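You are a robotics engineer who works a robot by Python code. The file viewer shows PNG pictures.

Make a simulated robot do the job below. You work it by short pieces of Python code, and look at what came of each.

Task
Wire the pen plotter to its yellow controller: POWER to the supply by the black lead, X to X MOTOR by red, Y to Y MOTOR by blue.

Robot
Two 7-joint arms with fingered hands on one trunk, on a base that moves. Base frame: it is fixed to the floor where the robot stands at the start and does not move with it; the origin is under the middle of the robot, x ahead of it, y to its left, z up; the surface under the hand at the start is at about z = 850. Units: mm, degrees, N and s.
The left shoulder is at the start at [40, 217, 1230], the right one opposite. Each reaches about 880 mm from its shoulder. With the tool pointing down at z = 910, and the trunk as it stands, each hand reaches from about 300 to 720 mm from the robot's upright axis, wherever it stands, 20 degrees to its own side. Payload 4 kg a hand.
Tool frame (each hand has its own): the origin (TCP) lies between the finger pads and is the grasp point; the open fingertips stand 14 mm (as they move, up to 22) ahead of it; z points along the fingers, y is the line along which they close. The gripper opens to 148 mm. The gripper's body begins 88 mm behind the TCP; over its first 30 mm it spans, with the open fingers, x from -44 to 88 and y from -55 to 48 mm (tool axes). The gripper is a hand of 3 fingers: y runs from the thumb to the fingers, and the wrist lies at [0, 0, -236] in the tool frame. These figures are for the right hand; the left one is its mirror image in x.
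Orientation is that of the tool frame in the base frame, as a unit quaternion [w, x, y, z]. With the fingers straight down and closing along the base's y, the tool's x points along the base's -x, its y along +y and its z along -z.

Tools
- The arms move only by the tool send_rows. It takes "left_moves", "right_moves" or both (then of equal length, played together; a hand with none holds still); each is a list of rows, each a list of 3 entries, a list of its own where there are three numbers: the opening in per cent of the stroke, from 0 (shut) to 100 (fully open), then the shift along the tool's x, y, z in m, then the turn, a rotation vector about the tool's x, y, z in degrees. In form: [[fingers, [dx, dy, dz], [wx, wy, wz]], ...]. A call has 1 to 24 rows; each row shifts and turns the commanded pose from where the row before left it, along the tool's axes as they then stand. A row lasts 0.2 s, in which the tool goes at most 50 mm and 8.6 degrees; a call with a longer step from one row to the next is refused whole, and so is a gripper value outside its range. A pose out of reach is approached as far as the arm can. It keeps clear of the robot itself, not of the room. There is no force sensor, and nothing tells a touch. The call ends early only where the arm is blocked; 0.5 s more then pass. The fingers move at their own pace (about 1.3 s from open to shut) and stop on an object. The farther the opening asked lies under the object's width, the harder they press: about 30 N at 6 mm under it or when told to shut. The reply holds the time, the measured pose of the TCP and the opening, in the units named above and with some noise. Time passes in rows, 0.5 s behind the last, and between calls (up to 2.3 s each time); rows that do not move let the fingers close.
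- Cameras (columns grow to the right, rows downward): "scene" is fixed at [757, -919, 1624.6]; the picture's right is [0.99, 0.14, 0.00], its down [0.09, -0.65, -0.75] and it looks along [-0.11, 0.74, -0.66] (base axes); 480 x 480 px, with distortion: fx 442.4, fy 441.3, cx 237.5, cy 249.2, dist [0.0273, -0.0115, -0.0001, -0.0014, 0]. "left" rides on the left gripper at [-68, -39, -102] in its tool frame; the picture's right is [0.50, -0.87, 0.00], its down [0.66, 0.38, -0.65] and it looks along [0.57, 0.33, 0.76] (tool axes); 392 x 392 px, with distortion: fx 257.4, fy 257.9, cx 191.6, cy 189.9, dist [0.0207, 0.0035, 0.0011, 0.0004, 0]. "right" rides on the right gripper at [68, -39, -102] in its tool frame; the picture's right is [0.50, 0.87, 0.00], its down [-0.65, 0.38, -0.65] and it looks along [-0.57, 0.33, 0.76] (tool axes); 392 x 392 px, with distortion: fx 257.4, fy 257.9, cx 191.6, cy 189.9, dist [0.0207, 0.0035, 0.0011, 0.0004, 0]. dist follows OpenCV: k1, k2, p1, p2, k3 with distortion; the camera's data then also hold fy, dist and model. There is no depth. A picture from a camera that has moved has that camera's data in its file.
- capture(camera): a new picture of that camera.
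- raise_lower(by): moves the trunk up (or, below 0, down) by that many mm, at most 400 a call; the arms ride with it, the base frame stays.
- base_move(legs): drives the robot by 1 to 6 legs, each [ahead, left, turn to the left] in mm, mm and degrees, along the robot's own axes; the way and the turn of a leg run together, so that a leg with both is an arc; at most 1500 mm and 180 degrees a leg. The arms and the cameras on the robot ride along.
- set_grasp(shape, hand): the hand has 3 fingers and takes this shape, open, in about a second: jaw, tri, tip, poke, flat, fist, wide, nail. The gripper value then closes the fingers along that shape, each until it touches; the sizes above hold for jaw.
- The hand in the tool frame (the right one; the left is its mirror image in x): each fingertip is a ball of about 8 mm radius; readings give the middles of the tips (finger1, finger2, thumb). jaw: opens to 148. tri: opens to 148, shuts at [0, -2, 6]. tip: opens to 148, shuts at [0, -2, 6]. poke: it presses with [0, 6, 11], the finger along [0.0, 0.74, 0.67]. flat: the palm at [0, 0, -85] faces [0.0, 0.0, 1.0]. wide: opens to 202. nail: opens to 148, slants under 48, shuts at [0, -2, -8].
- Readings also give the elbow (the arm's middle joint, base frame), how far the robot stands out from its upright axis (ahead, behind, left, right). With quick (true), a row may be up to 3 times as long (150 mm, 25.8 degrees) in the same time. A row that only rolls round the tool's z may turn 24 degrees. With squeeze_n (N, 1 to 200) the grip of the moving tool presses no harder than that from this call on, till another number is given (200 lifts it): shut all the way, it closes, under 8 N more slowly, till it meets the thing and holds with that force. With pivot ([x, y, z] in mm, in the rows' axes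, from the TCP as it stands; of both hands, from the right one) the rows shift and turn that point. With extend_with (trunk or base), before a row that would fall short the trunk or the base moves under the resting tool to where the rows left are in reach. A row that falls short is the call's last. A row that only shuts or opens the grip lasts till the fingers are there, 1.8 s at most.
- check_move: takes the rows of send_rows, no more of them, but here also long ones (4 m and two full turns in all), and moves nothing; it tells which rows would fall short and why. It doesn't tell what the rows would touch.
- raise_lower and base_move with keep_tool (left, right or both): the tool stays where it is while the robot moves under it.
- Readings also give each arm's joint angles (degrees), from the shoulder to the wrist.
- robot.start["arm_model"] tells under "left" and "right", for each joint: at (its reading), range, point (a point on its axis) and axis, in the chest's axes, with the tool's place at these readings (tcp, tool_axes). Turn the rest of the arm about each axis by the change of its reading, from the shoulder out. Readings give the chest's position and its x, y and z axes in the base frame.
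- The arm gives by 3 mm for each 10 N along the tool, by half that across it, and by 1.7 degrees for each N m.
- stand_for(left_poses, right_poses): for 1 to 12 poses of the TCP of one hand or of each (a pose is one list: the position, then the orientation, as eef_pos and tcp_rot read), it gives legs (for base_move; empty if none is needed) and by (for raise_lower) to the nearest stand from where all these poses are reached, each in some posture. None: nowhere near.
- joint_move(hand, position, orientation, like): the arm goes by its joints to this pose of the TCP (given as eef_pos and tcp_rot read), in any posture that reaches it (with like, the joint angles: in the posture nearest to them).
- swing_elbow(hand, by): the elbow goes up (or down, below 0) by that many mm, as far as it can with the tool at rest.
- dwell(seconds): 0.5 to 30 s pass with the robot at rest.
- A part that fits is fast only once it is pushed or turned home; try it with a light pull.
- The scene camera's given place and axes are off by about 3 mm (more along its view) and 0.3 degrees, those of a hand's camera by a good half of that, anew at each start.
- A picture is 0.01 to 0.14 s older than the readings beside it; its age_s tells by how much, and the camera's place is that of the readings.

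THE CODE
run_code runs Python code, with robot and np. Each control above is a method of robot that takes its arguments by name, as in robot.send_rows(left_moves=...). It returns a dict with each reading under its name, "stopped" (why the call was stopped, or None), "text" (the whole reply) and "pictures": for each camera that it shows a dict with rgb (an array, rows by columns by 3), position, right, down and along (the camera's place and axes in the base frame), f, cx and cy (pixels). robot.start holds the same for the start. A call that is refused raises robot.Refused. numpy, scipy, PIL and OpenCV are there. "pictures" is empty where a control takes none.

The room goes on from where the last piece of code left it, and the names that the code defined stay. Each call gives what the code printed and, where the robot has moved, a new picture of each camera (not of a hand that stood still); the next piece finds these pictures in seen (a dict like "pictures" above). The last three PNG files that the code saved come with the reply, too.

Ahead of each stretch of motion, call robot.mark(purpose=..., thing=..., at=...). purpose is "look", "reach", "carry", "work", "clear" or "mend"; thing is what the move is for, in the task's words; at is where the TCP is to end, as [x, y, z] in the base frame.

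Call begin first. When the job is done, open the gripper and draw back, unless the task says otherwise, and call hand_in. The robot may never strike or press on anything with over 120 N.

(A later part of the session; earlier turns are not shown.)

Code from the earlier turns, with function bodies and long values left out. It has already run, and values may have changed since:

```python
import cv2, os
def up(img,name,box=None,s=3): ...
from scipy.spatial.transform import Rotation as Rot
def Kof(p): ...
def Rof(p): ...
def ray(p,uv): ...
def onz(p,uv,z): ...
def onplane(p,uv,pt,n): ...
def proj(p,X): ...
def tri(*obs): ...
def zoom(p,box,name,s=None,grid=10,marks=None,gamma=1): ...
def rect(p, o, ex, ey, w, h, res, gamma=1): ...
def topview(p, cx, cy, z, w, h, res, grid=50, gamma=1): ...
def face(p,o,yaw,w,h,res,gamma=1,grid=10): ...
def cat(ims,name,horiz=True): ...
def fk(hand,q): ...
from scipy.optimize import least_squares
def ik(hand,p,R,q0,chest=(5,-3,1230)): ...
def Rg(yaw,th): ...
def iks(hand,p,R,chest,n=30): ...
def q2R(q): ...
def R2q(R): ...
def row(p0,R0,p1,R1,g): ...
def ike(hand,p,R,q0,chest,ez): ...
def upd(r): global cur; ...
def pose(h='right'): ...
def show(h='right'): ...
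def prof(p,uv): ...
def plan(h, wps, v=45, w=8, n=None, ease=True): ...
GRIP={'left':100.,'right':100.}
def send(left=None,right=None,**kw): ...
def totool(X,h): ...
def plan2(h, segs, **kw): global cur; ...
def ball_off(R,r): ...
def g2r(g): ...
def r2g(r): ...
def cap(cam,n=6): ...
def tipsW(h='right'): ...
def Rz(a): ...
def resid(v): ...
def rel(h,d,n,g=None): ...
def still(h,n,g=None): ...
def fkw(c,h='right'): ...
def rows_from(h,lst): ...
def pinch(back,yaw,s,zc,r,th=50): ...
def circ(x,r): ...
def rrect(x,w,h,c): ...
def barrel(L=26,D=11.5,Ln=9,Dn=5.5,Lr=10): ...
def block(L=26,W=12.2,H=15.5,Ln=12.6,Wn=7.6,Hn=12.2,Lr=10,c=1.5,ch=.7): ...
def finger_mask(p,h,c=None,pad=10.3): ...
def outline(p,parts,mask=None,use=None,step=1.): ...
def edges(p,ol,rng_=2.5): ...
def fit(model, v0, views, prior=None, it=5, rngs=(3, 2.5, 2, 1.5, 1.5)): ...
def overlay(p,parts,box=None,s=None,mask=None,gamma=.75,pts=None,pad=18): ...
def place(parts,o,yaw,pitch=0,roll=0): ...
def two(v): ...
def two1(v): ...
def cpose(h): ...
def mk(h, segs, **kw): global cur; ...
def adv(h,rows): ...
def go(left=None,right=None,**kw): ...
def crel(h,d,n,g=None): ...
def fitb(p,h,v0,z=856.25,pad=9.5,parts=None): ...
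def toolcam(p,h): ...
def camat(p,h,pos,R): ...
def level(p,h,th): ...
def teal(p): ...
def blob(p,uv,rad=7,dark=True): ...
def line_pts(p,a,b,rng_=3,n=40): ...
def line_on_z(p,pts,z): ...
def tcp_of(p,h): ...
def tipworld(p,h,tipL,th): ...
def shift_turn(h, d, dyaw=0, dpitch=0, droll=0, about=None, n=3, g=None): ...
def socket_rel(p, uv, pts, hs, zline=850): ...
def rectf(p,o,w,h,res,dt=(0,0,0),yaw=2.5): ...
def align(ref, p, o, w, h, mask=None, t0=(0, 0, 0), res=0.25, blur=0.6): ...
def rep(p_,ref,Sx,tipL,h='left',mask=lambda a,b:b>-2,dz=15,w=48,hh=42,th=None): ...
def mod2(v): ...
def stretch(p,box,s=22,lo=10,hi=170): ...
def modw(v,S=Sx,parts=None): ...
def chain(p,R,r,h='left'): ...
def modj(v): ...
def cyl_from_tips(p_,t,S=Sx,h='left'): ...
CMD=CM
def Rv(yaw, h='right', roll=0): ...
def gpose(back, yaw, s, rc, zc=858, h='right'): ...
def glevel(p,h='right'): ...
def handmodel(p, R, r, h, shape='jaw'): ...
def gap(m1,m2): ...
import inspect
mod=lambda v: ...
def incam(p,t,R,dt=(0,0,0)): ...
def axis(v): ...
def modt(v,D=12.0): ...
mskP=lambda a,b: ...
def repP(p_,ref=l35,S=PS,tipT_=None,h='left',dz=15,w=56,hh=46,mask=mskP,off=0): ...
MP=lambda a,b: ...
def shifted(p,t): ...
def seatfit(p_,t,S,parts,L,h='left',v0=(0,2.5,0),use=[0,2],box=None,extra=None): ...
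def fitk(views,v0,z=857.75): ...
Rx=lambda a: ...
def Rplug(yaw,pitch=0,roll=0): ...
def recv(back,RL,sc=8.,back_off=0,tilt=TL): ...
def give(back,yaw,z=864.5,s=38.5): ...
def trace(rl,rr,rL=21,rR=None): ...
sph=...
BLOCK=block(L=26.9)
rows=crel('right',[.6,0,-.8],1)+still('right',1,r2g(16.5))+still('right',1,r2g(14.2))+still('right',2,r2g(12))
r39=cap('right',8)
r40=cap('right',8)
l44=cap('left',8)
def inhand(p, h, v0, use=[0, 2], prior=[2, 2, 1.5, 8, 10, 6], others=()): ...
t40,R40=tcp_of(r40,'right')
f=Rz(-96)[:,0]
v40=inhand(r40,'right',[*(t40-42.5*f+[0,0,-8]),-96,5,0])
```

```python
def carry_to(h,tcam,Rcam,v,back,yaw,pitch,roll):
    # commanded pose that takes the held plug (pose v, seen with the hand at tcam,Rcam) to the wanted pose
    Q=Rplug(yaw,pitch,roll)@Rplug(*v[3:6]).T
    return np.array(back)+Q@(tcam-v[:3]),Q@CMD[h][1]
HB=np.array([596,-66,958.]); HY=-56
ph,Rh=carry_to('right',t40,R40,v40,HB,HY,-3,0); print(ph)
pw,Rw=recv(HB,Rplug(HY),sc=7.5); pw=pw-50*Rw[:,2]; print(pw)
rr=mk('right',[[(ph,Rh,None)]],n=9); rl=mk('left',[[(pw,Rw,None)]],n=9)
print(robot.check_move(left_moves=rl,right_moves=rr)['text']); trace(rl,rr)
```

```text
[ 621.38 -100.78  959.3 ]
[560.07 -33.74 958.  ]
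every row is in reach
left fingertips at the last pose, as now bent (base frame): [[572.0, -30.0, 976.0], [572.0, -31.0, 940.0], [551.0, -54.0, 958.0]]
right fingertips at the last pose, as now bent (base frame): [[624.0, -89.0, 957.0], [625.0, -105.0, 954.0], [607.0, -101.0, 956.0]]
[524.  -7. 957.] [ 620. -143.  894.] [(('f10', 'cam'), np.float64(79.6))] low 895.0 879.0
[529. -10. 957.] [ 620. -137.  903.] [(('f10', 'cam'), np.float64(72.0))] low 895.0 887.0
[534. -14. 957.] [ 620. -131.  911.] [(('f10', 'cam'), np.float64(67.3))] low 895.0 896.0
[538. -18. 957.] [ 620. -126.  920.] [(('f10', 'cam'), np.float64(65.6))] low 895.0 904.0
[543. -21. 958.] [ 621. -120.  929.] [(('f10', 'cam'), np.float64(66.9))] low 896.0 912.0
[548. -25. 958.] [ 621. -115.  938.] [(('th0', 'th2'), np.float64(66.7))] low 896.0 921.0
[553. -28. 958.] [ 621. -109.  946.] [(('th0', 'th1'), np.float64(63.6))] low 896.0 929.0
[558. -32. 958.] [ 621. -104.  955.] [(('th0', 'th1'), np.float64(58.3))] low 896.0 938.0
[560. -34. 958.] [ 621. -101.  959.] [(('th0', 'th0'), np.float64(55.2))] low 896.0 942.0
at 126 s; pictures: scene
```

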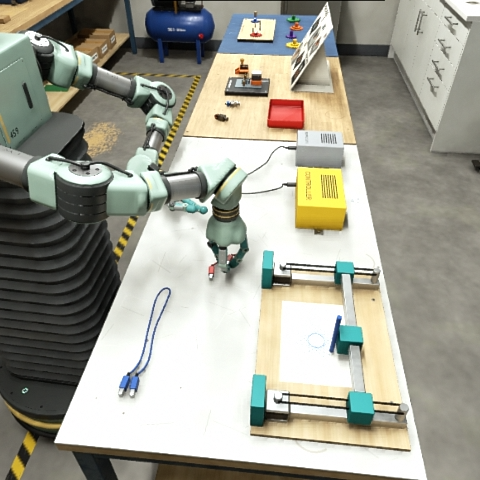

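```python
robot.mark(purpose='carry',thing='red lead, first plug',at=[float(x) for x in ph])
go(left=rl,right=rr,squeeze_n=5)
r41=cap('right',8); l45=cap('left',8)
t41,R41=tcp_of(r41,'right')
v41=inhand(r41,'right',[*(HB+t41-ph),HY,0,0],prior=[3,3,3,8,12,6])
cat([overlay(r41,place(BLOCK,v41[:3],*v41[3:]),s=5,box=(130,20,260,215)),overlay(l45,place(BLOCK,v41[:3],*v41[3:]),s=7,box=(130,70,270,210))],'a.png')
```

```text
left meas [560.6 -35.1 958.4] -cmd [ 0.53 -1.36  0.4 ] rot [-0.31 -0.14  0.16] w 25.9 tips [[-17.6, 10.7, 5.9], [18.7, 9.6, 5.9], [0.2, -20.7, 5.7]] q [  63.   30. -106.  105.  -39.  -54. -137.] t 128.9
right meas [622.7 -99.8 958.1] -cmd [ 1.32  0.98 -1.2 ] rot [-0.23 -0.21  0.11] w 12.7 tips [[8.1, 6.7, 3.6], [-7.4, 4.3, 3.1], [-0.1, -13.5, 5.2]] q [  85.   13.  -85.   46.  132. -110.   59.] t 128.9
plug [596.69 -63.19 958.99 -56.81  -2.01  -1.32] [0.05 0.09 0.53 0.19 1.52 0.61] (191, 0.4177166237775885)
at 129 s; pictures: scene, right, left, a.png
```

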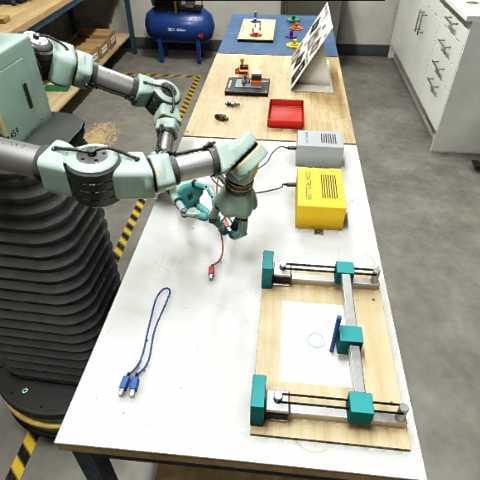

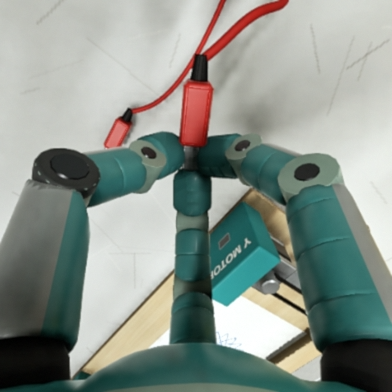

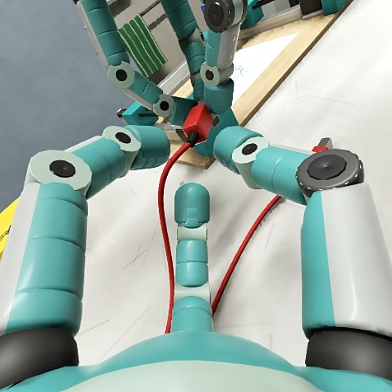

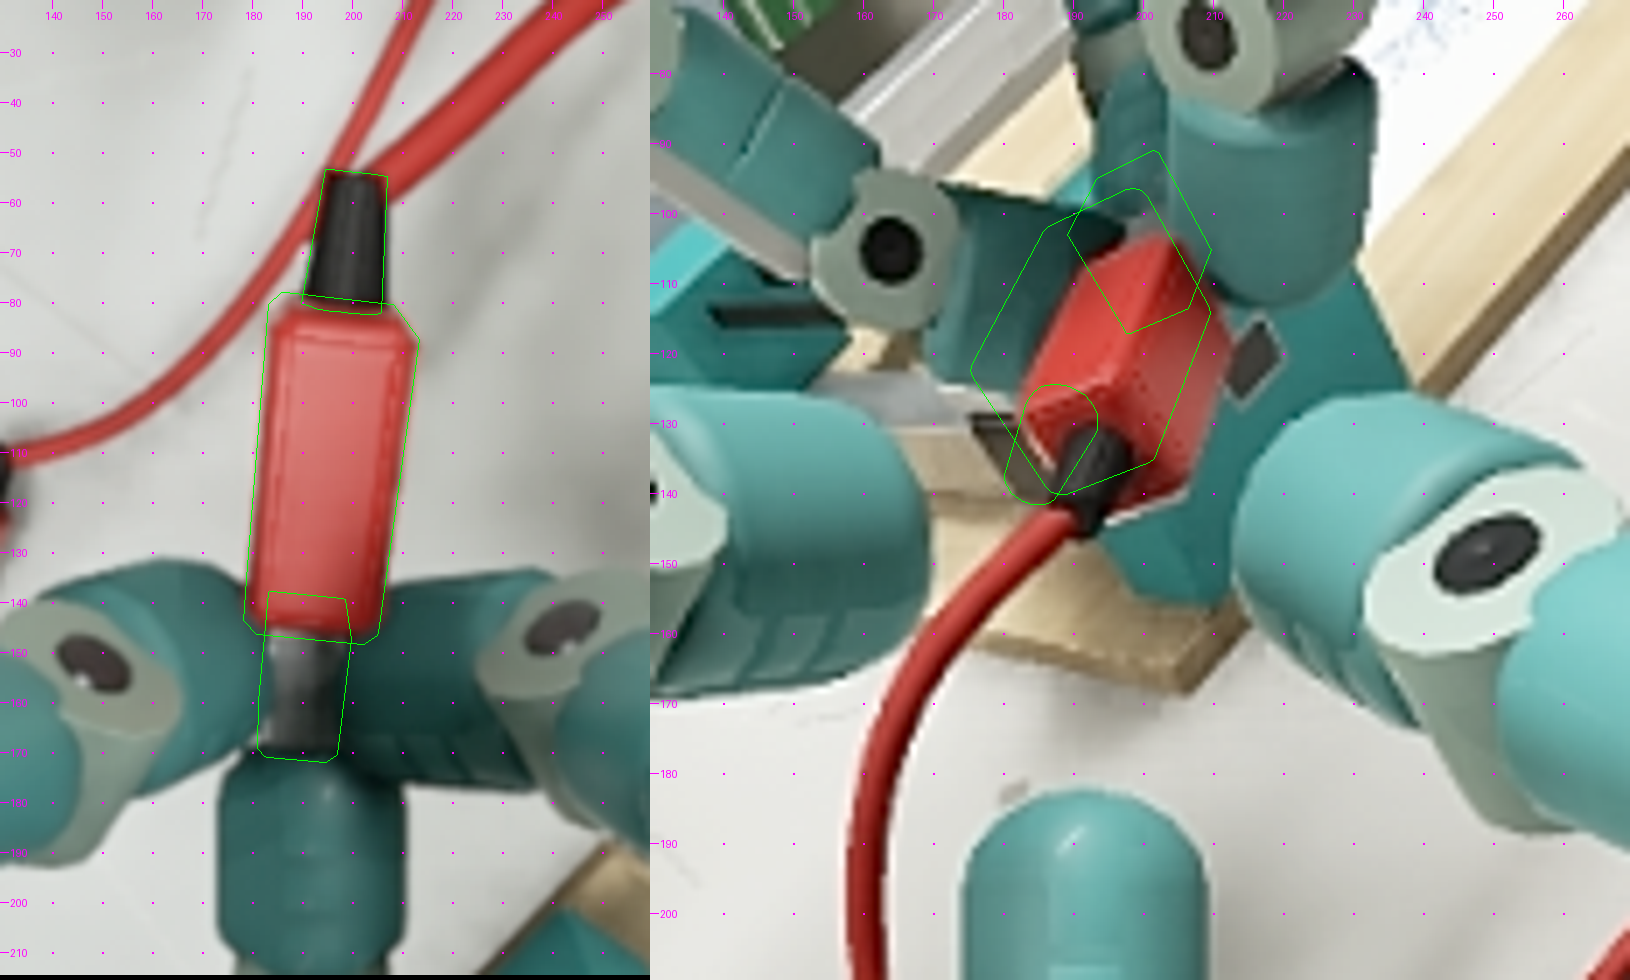

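```python
print(tri((r41,(200.5,54)),(l45,(191.7,143.5))),tri((r41,(198,78.5)),(l45,(194,134))))
def fit2(mod,v0,views,prior,off=1.2,it=5,rngs=(3,2.5,2,1.5,1.5)):
    # as fit, with a free small offset of every camera but the first
    k=len(v0); v=np.r_[np.array(v0,float),np.zeros(3*(len(views)-1))]; v0=v.copy(); pr=np.r_[prior,[off]*(len(v)-k)]
    cams=lambda v:[views[0][0]]+[shifted(views[i+1][0],v[k+3*i:k+3*i+3]) for i in range(len(views)-1)]
    for a in range(it):
        C=cams(v); E=[edges(c,outline(c,mod(v),m,u),rngs[min(a,len(rngs)-1)]) for c,(p,m,u) in zip(C,views)]
        def f(v):
            P=mod(v); o=[]
            for c,es in zip(cams(v),E):
                uv=[proj(c,X) for X in P]; o+=[.6*w*((uv[k_][i]*(1-t)+uv[k_][j]*t-q)@n) for k_,i,j,t,q,n,w in es]
            return np.r_[o,(v-v0)/pr*.5]
        r=least_squares(f,v,loss='soft_l1',f_scale=.4); v=r.x
    sd=np.sqrt(np.diag(np.linalg.pinv(r.jac.T@r.jac)))*.5
    print('fit',v,'sd',sd,len(r.fun),round(float(np.sqrt(np.mean(r.fun**2))),2)); return v[:k],cams(v)
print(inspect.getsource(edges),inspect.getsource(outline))
```

```text
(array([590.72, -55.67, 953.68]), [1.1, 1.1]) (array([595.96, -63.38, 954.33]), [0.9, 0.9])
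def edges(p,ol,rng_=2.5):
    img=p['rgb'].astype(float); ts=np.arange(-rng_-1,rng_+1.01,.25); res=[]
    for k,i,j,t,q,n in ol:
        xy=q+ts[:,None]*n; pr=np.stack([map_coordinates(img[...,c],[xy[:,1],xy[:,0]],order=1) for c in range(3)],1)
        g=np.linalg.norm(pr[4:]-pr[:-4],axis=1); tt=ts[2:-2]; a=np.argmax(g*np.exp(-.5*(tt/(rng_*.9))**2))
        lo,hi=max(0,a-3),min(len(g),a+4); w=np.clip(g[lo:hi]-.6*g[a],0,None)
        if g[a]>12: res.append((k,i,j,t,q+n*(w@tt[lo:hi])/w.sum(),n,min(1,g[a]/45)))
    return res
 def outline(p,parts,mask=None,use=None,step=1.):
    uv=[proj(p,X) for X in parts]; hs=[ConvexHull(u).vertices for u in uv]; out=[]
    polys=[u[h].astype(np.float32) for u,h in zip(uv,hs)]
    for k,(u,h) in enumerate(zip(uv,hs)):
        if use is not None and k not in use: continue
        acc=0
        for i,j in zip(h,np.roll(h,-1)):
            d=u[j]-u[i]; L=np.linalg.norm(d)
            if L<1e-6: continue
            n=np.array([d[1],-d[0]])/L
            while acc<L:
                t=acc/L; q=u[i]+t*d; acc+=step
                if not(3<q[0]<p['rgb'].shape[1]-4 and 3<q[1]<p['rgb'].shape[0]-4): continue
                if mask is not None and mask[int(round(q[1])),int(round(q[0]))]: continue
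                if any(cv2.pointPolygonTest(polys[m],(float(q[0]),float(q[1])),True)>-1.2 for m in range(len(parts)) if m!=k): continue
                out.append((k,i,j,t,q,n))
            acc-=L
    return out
at 129 s; pictures: none, as the robot has not moved
```

```python
def chroma(p,c='red'):
    a=p['rgb'].astype(float); m=(a[...,0]-a[...,1]) if c=='red' else (a[...,2]-(a[...,0]*.35+a[...,1]*.65))
    q=dict(p); q['rgb']=np.repeat(np.clip(m,0,70)[...,None],3,2)*1.5; return q
def discmask(cs):
    m=np.zeros((392,392),np.uint8)
    for u,v_,r_ in cs: cv2.circle(m,(int(round(u)),int(round(v_))),int(r_),1,-1)
    return m
modK=lambda v: place(BLOCK,v[:3],v[3],v[4],v[5])
vh,C=fit2(modK,[596,-63.4,954.3,-56.8,3,0],[(chroma(l45),discmask([(217,100,15)]),[0]),(chroma(r41),None,[0])],prior=[3,3,3,8,12,8])
Cl=shifted(l45,0); Cr=shifted(r41,C[1]['position']-r41['position'])
cat([overlay(Cr,modK(vh),s=7,box=(160,45,230,185)),overlay(Cl,modK(vh),s=14,box=(165,85,235,155))],'a.png')
```

```text
fit [601.02 -66.54 952.02 -56.73  -2.24  -3.4    4.04  -3.25  -2.98] sd [1.31 0.69 0.76 0.3  0.81 0.57 1.3  0.7  1.03] 224 0.28
at 129 s; pictures: a.png
```

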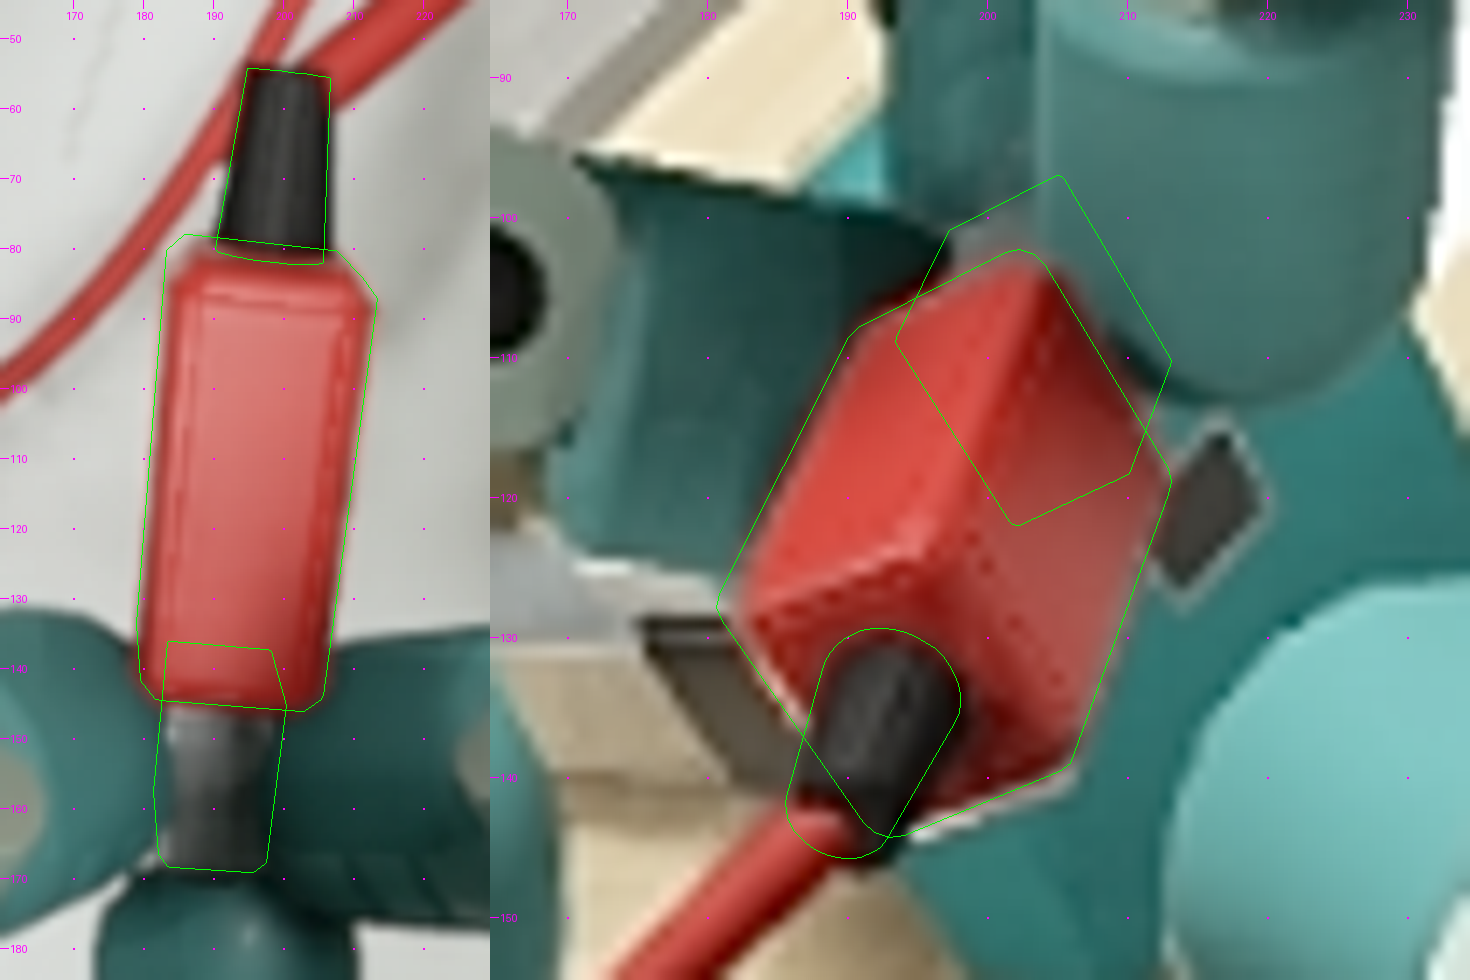

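```python
vh=np.array([598,-64.6,953.4,-56.7,-1,-2.5])
t45,_=tcp_of(l45,'left'); print(t45-CMD['left'][0])
pf,Rf=recv(vh[:3],Rplug(*vh[3:]),sc=7.5)
pn=pf-16*Rf[:,2]-.5*(t45-CMD['left'][0])
robot.mark(purpose='reach',thing='red lead, first plug',at=[float(x) for x in pf])
go(left=mk('left',[[(pn,Rf,None)]],n=3),squeeze_n=6)
r42=cap('right',8); l46=cap('left',8)
cat([overlay(r42,[t+8*sph for t in tipsW('left')],s=5,box=(110,0,280,190)),overlay(l46,modK(vh)+[t+8*sph for t in tipsW('right')],s=8,box=(140,95,260,215))],'a.png'); show('right')
```

```text
[ 1.29  0.34 -1.04]
left meas [587.2 -55.5 954.3] -cmd [ 0.39 -0.37 -0.01] rot [-0.22  0.09  0.15] w 25.9 tips [[-17.6, 10.7, 5.9], [18.7, 9.6, 5.9], [0.2, -20.7, 5.7]] q [  64.   26. -105.   99.  -38.  -49. -135.] t 130.0
right [ 622.7 -100.   958. ] q [84.6, 13.2, -84.9, 46.6, 132.5, -109.6, 59.0] w 12.7 tips [[8.1, 6.7, 3.6], [-7.4, 4.3, 3.1], [-0.1, -13.5, 5.2]] elbow [401.4, -272.0, 1197.6] base [0.8, -0.5, 0.1] t 130.0
at 130 s; pictures: scene, left, a.png
```

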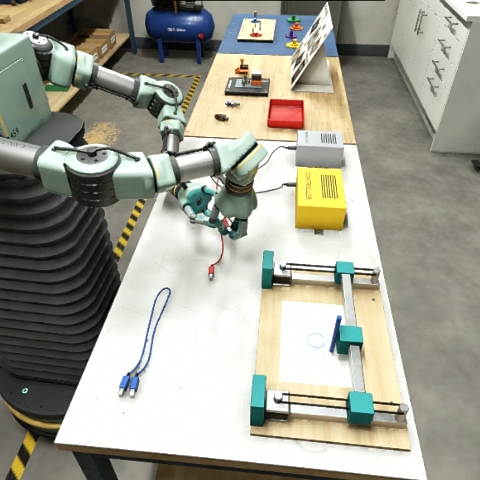

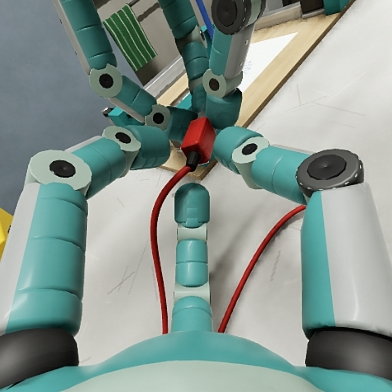

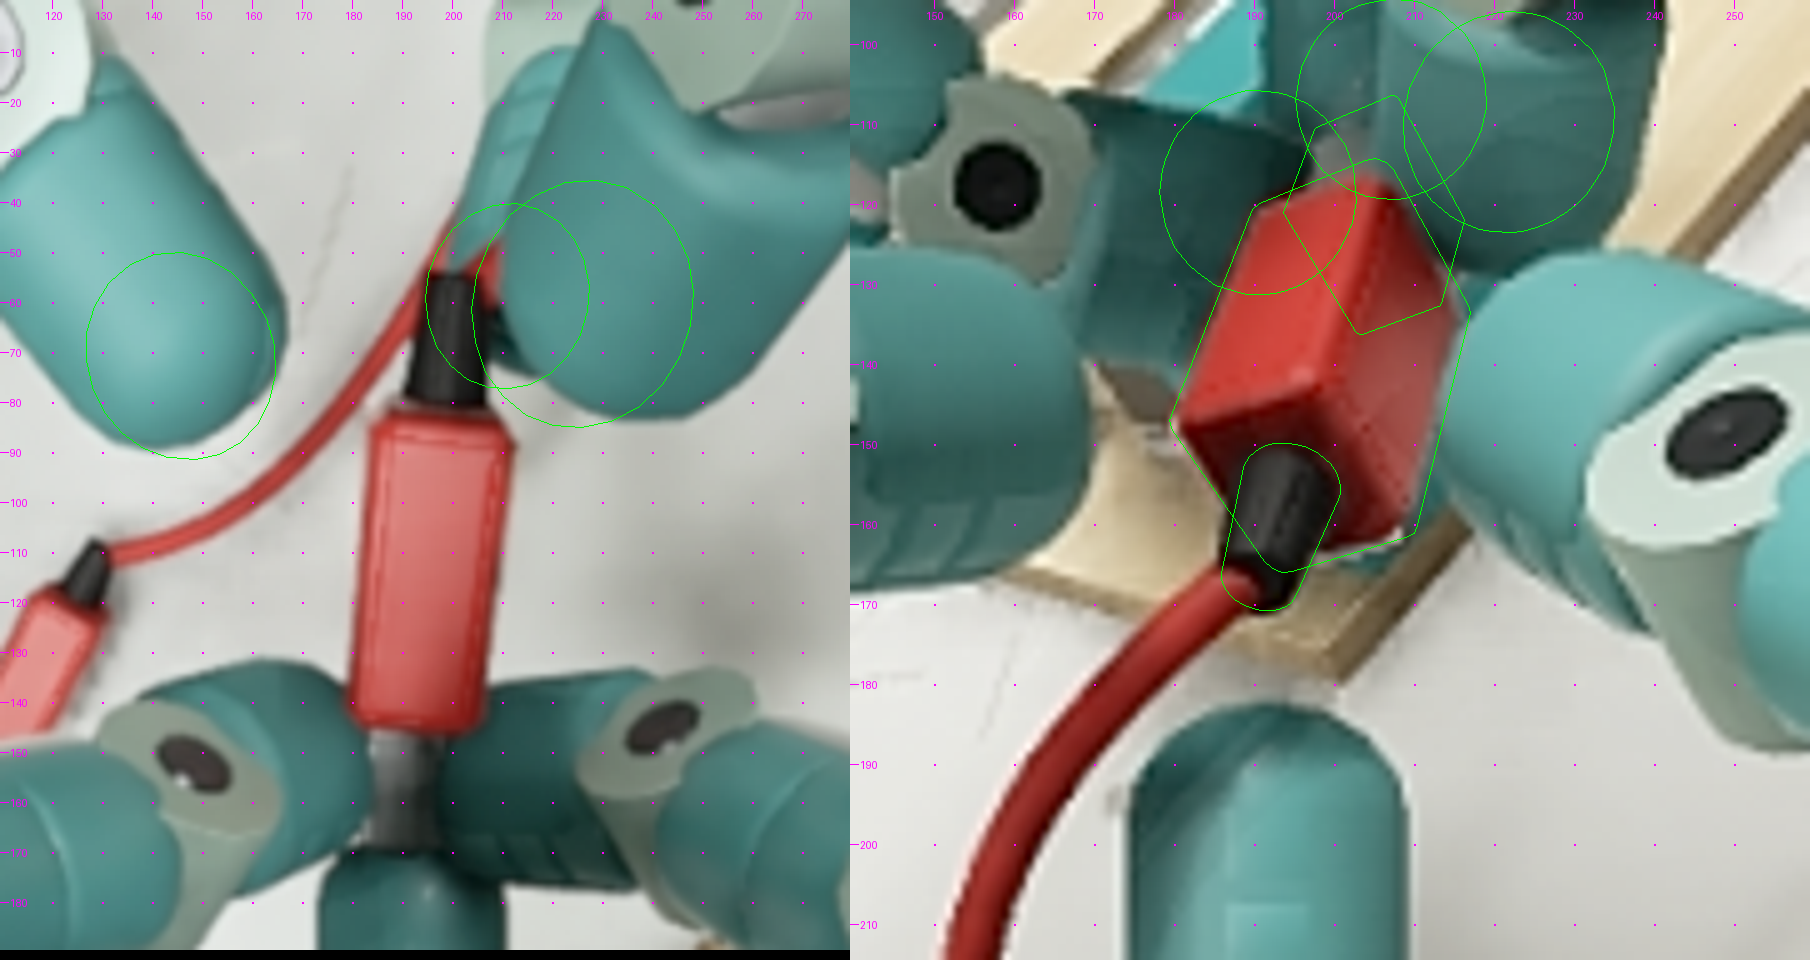

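```python
print(tri((r42,(200.3,54)),(l46,(191.5,166.5))),tri((l45,(191.7,143.5)),(l46,(191.5,166.5))))
BLOCK=block(L=26.9,W=11.9,H=15.2)
vh2,C=fit2(modK,vh,[(chroma(l46),discmask([(232,148,21),(220,108,16)]),[0]),(chroma(r42),discmask([(215,70,10)]),[0])],prior=[3,3,3,8,12,8],off=.7)
t46,R46=tcp_of(l46,'left')
pf,Rf=recv(vh2[:3],Rplug(*vh2[3:]),sc=7.5); print('to go, tool axes',R46.T@(pf-t46),np.degrees(Rot.from_matrix(R46.T@Rf).as_rotvec()))
pf0,_=recv(vh[:3],Rplug(*vh[3:]),sc=7.5); print(R46.T@(pf0-t46))
cat([overlay(shifted(r42,C[1]['position']-r42['position']),modK(vh2),s=7,box=(160,45,230,185)),overlay(l46,modK(vh2),s=12,box=(165,100,235,180))],'a.png')
```

```text
(array([590.94, -55.46, 954.84]), [0.6, 0.6]) (array([596.75, -59.25, 950.32]), [0.5, 0.5])
fit [600.84 -65.54 951.8  -56.88  -0.74  -5.57   3.05  -1.23  -0.44] sd [1.03 0.48 0.72 0.3  0.83 0.64 0.99 0.48 0.8 ] 214 0.27
to go, tool axes [ 0.95 -0.95 20.16] [ 0.26  0.64 -2.79]
[-0.54 -2.24 17.4 ]
at 130 s; pictures: a.png
```

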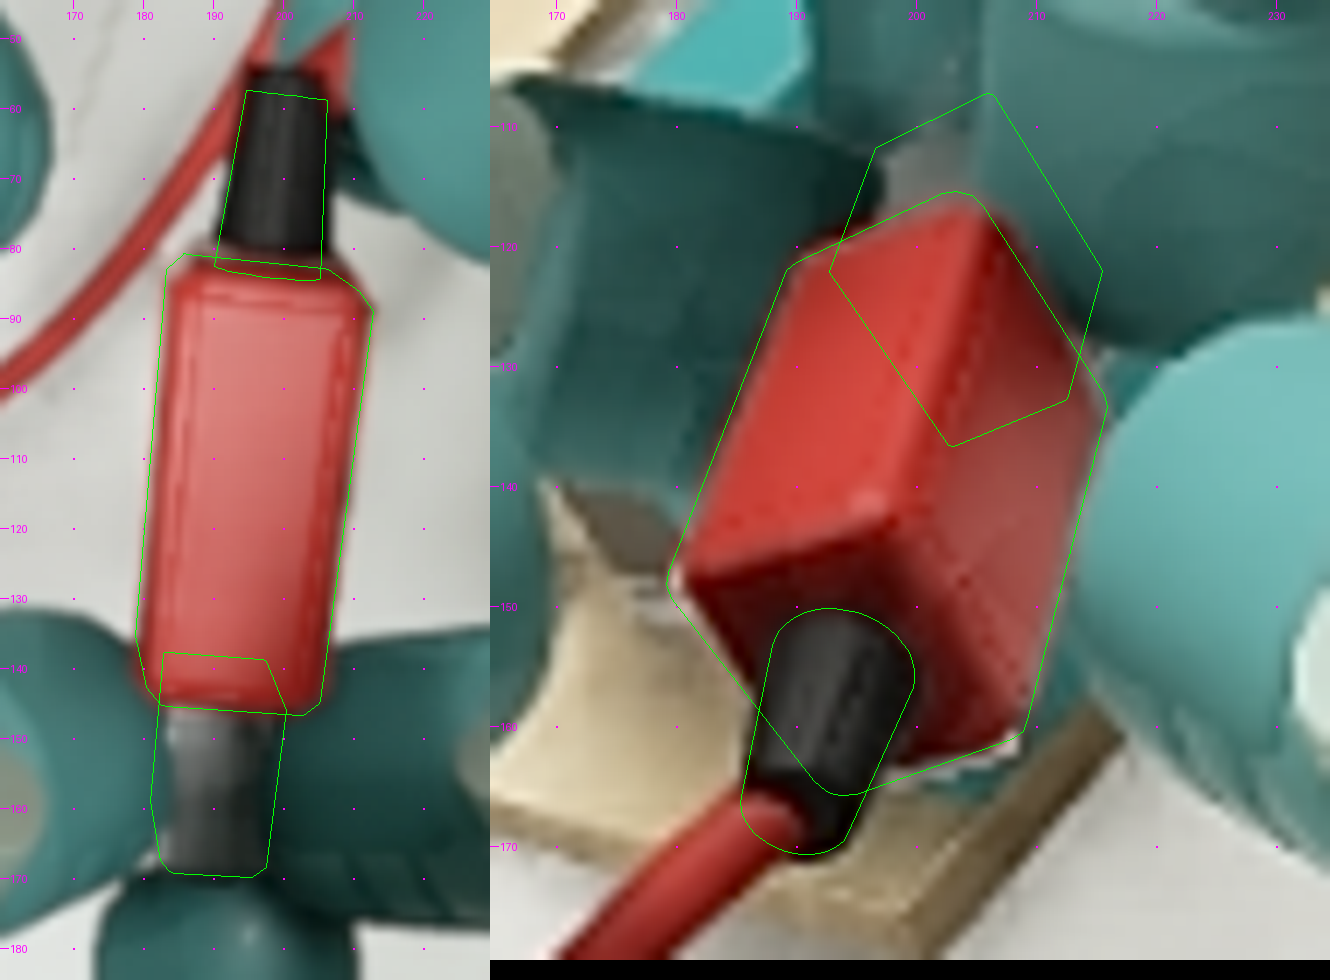

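```python
p,R=cpose('left'); Rn=R@Rot.from_rotvec(np.radians([0,.3,-1.8])).as_matrix()
rows=mk('left',[[(p+R@[.3,-1.4,19.2],Rn,None)]],n=2)+still('left',1)
go(left=rows,squeeze_n=7)
r43=cap('right',8); l47=cap('left',8)
cat([zoom(r43,(110,0,280,190),'t.jpg',s=5),zoom(l47,(140,95,260,215),'t.jpg',s=8,marks=proj(toolcam(l47,'left'),[[0,0,6],[0,0,-1]]))],'a.png')
```

```text
left meas [600.1 -69.8 953.2] -cmd [ 0.15 -0.62 -0.34] rot [-0.02  0.32  0.09] w 25.9 tips [[-17.6, 10.7, 5.9], [18.7, 9.6, 5.9], [0.2, -20.7, 5.7]] q [  65.   24. -105.   95.  -37.  -48. -133.] t 130.8
at 131 s; pictures: scene, left, a.png
```

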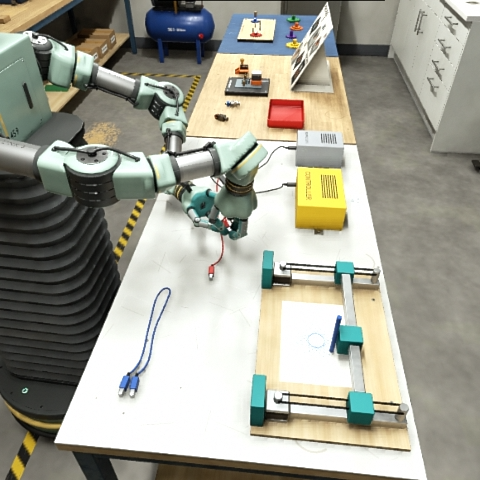

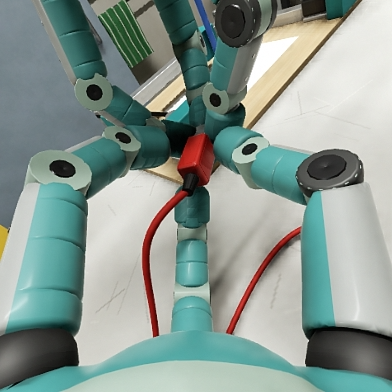

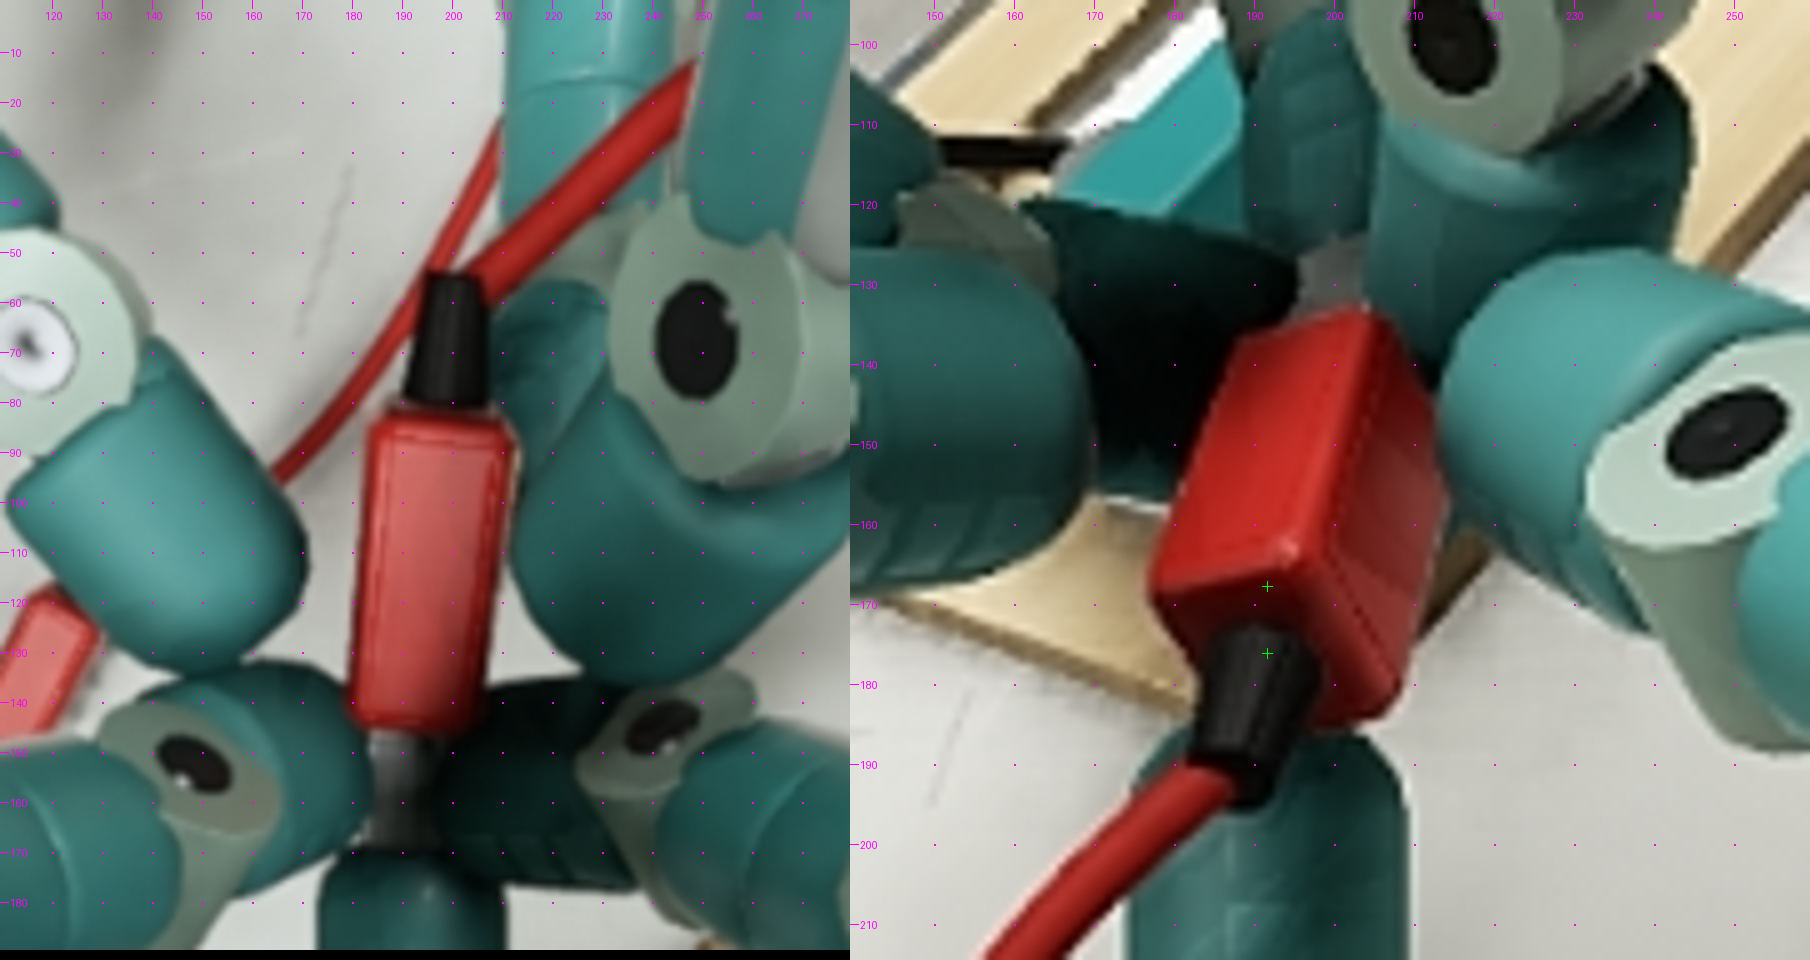

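```python
go(left=still('left',1,r2g(18))+still('left',1,r2g(15))+still('left',2,r2g(11.5)),squeeze_n=7)
r44=cap('right',8); l48=cap('left',8)
cat([zoom(r44,(110,0,280,190),'t.jpg',s=5),zoom(l48,(140,95,260,215),'t.jpg',s=8,marks=proj(toolcam(l47,'left'),[[0,0,6],[0,0,-1]]))],'a.png')
```

```text
left meas [599.9 -70.  953.2] -cmd [-0.05 -0.82 -0.34] rot [ 0.1   0.18 -0.09] w 19.6 tips [[-12.4, 6.9, 3.3], [12.0, 6.6, 4.0], [0.7, -14.6, 4.6]] q [  65.   24. -105.   95.  -37.  -48. -133.] t 132.1
at 132 s; pictures: scene, left, a.png
```

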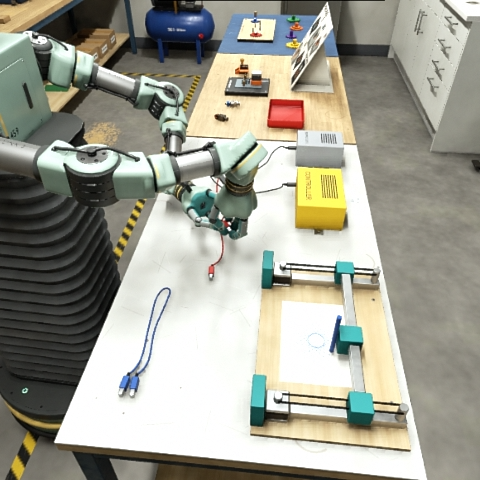

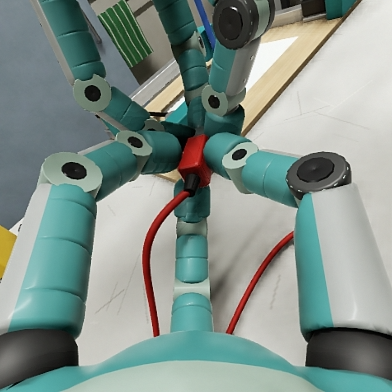

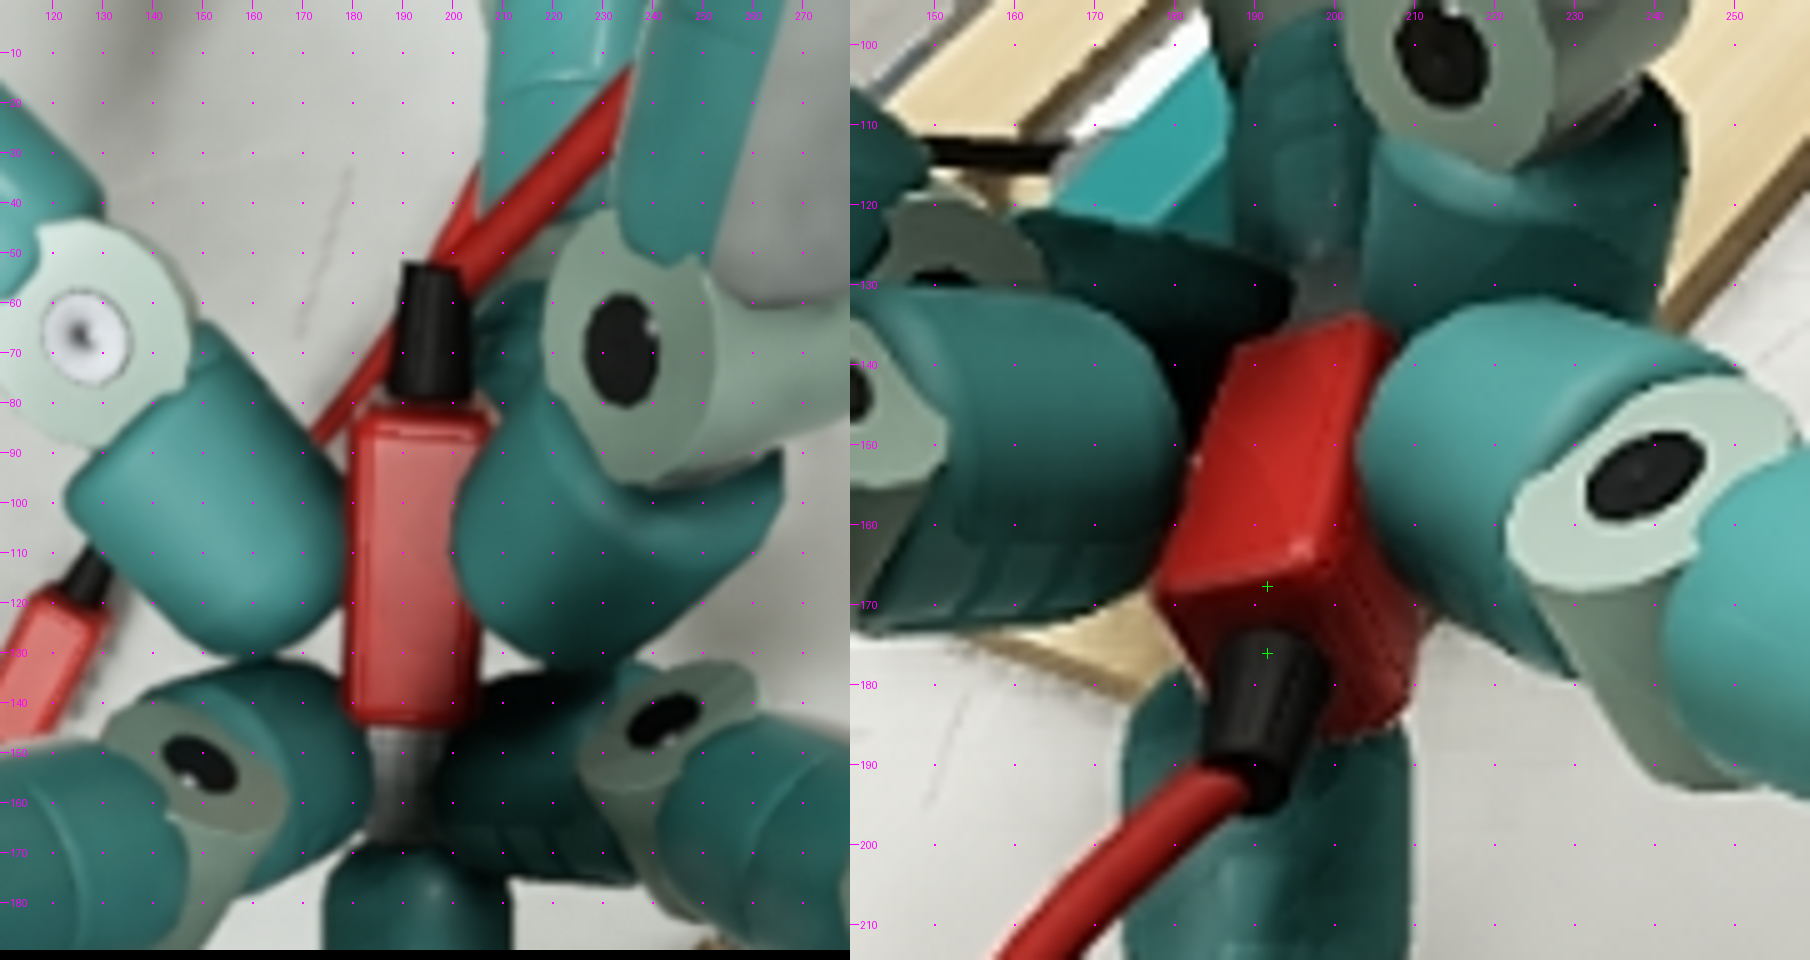

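```python
p,R=cpose('right'); f=Rz(-56)[:,0]; g=r2g(19)
tgt=p+26*f+[0,0,12]
robot.mark(purpose='clear',thing='red lead, first plug',at=[float(x) for x in tgt])
rr=still('right',1,g); GRIP['right']=g
rr+=mk('right',[[(tgt,R,g)]],n=3)
go(right=rr,squeeze_n=4)
go(left=still('left',2),squeeze_n=18)
r45=cap('right',8); l49=cap('left',8)
cat([zoom(r45,(130,0,260,150),'t.jpg',s=6),zoom(l49,(140,95,260,215),'t.jpg',s=8,marks=proj(toolcam(l47,'left'),[[0,0,6],[0,0,-1]]))],'a.png')
```

```text
right meas [ 636.9 -120.4  970.2] -cmd [ 0.98  1.94 -1.1 ] rot [ 0.02 -0.11  0.19] w 22.7 tips [[16.3, 9.2, 5.3], [-16.4, 9.6, 5.9], [0.7, -18.7, 5.4]] q [  86.   12.  -84.   38.  134. -113.   54.] t 134.1
left meas [600.  -69.8 953.2] -cmd [ 0.05 -0.62 -0.34] rot [0.14 0.26 0.09] w 13.4 tips [[-4.9, 8.3, 2.0], [2.1, 0.8, -0.9], [0.3, -10.6, 4.1]] q [  65.   24. -105.   95.  -37.  -48. -133.] t 135.2
at 135 s; pictures: scene, right, left, a.png
```

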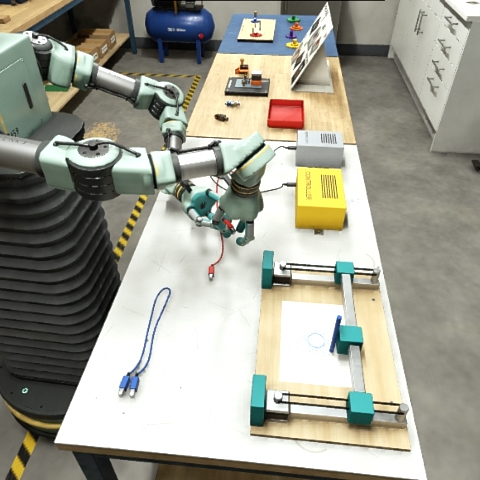

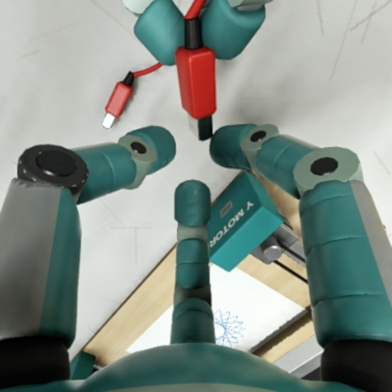

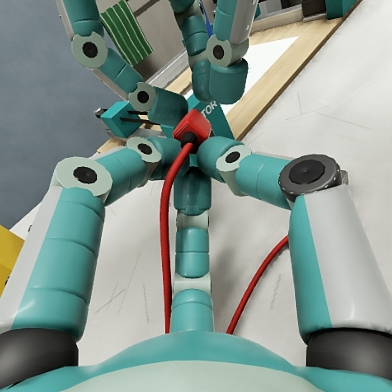

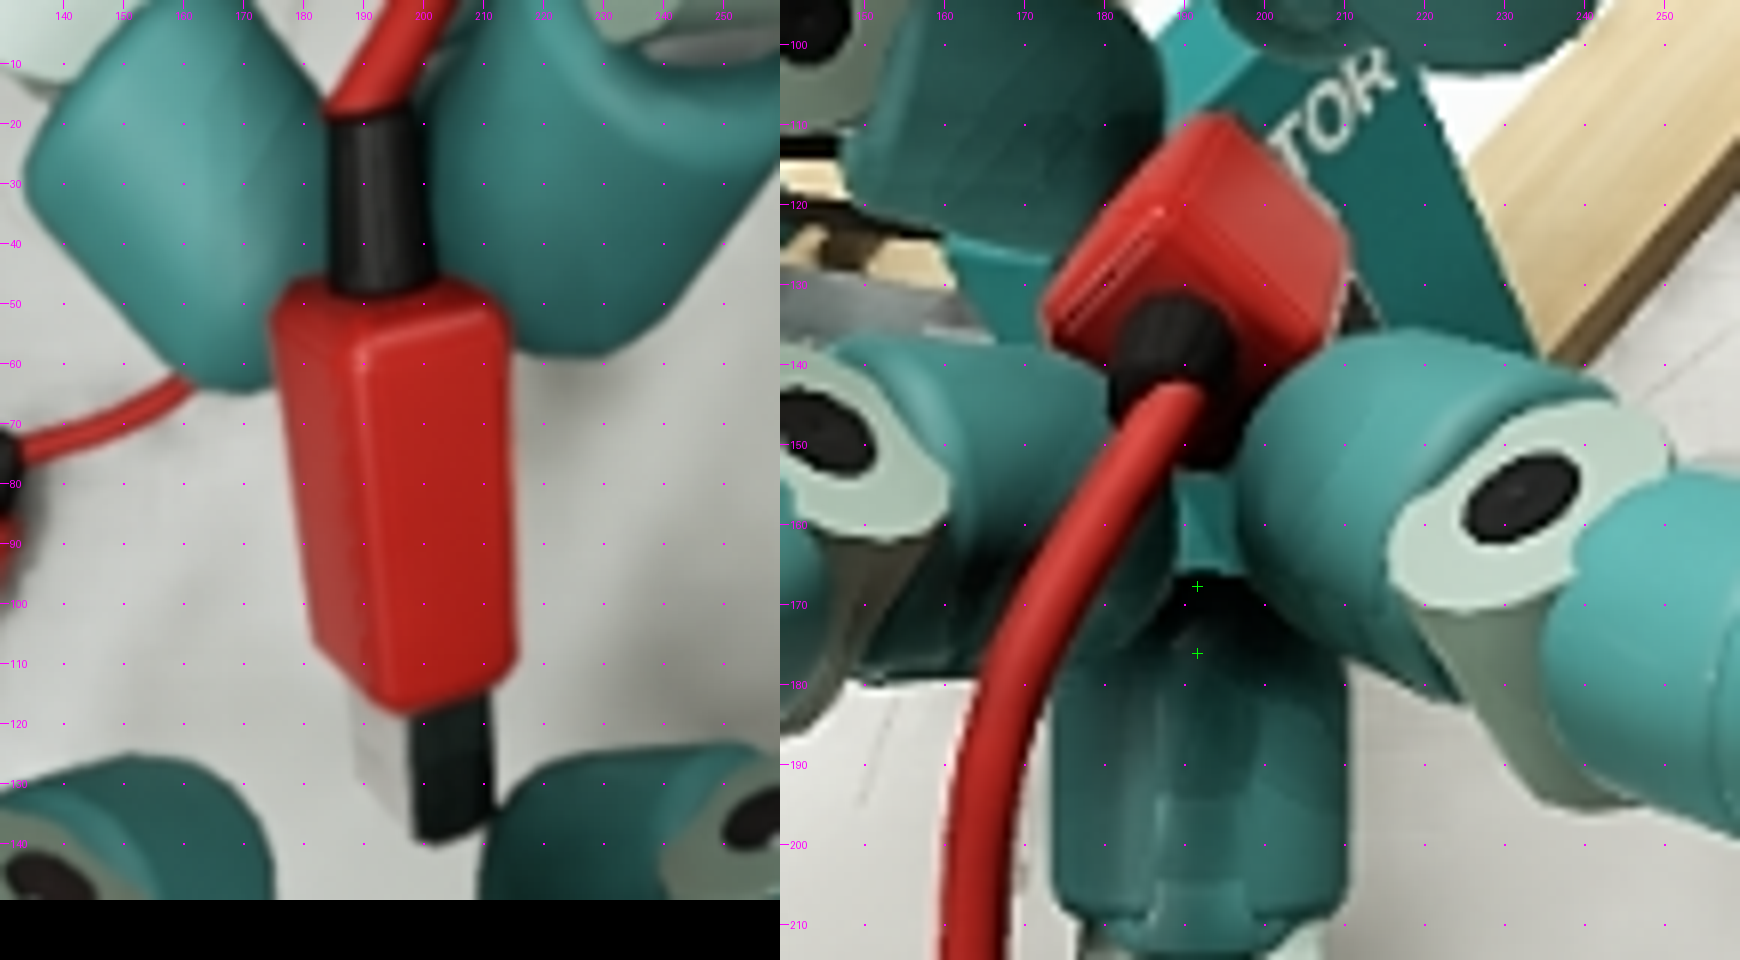

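```python
print(tri((r45,(191,17)),(l49,(188.5,143))),tri((r45,(193,44)),(l49,(190,136))),tri((r45,(190,57)),(l49,(187,120.5))),tri((r45,(195,117)),(l49,(194,108.7))))
b=tri((r45,(193,44)),(l49,(190,136)))[0]
best=None
for pit in (-10,-25):
    v_,C=fit2(modK,[*b,-48,pit,30],[(chroma(r45),None,[0]),(chroma(l49),discmask([(188,145,9),(168,155,19),(214,155,19)]),[0])],prior=[3,3,3,10,15,15],off=1.5,rngs=(5,4,3,2,1.5))
    print(v_)
vr=v_
cat([overlay(r45,modK(vr),s=6,box=(150,0,240,150)),overlay(shifted(l49,C[1]['position']-l49['position']),modK(vr),s=12,box=(160,95,230,165))],'a.png')
print(tipsW('left'),tipsW('right'))
s45=cap('scene',16); zoom(s45,(180,185,270,290),'b.png',s=9,grid=0)
```

```text
(array([595.92, -71.49, 969.77]), [0.9, 0.9]) (array([602.23, -77.54, 967.91]), [0.7, 0.7]) (array([604.37, -81.65, 973.62]), [0.4, 0.4]) (array([621.64, -98.99, 966.72]), [0.3, 0.3])
fit [604.17 -78.09 959.   -44.62 -17.66  64.29  24.72 -17.91 -21.68] sd [0.1  0.1  0.75 0.33 0.52 1.85 1.31 0.92 0.92] 205 0.93
[604.17 -78.09 959.   -44.62 -17.66  64.29]
fit [604.3  -78.16 958.96 -44.65 -19.83  62.11  -1.07  -0.82  -9.18] sd [0.1  0.1  0.63 0.34 0.64 1.63 1.61 1.08 1.  ] 196 0.4
[604.3  -78.16 958.96 -44.65 -19.83  62.11]
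[[607.43 -64.92 957.42]
 [599.72 -68.66 951.08]
 [595.85 -80.38 953.5 ]] [[ 643.42 -101.64  966.54]
 [ 648.55 -133.06  959.02]
 [ 618.41 -121.56  966.33]]
at 135 s; pictures: a.png, b.png
```

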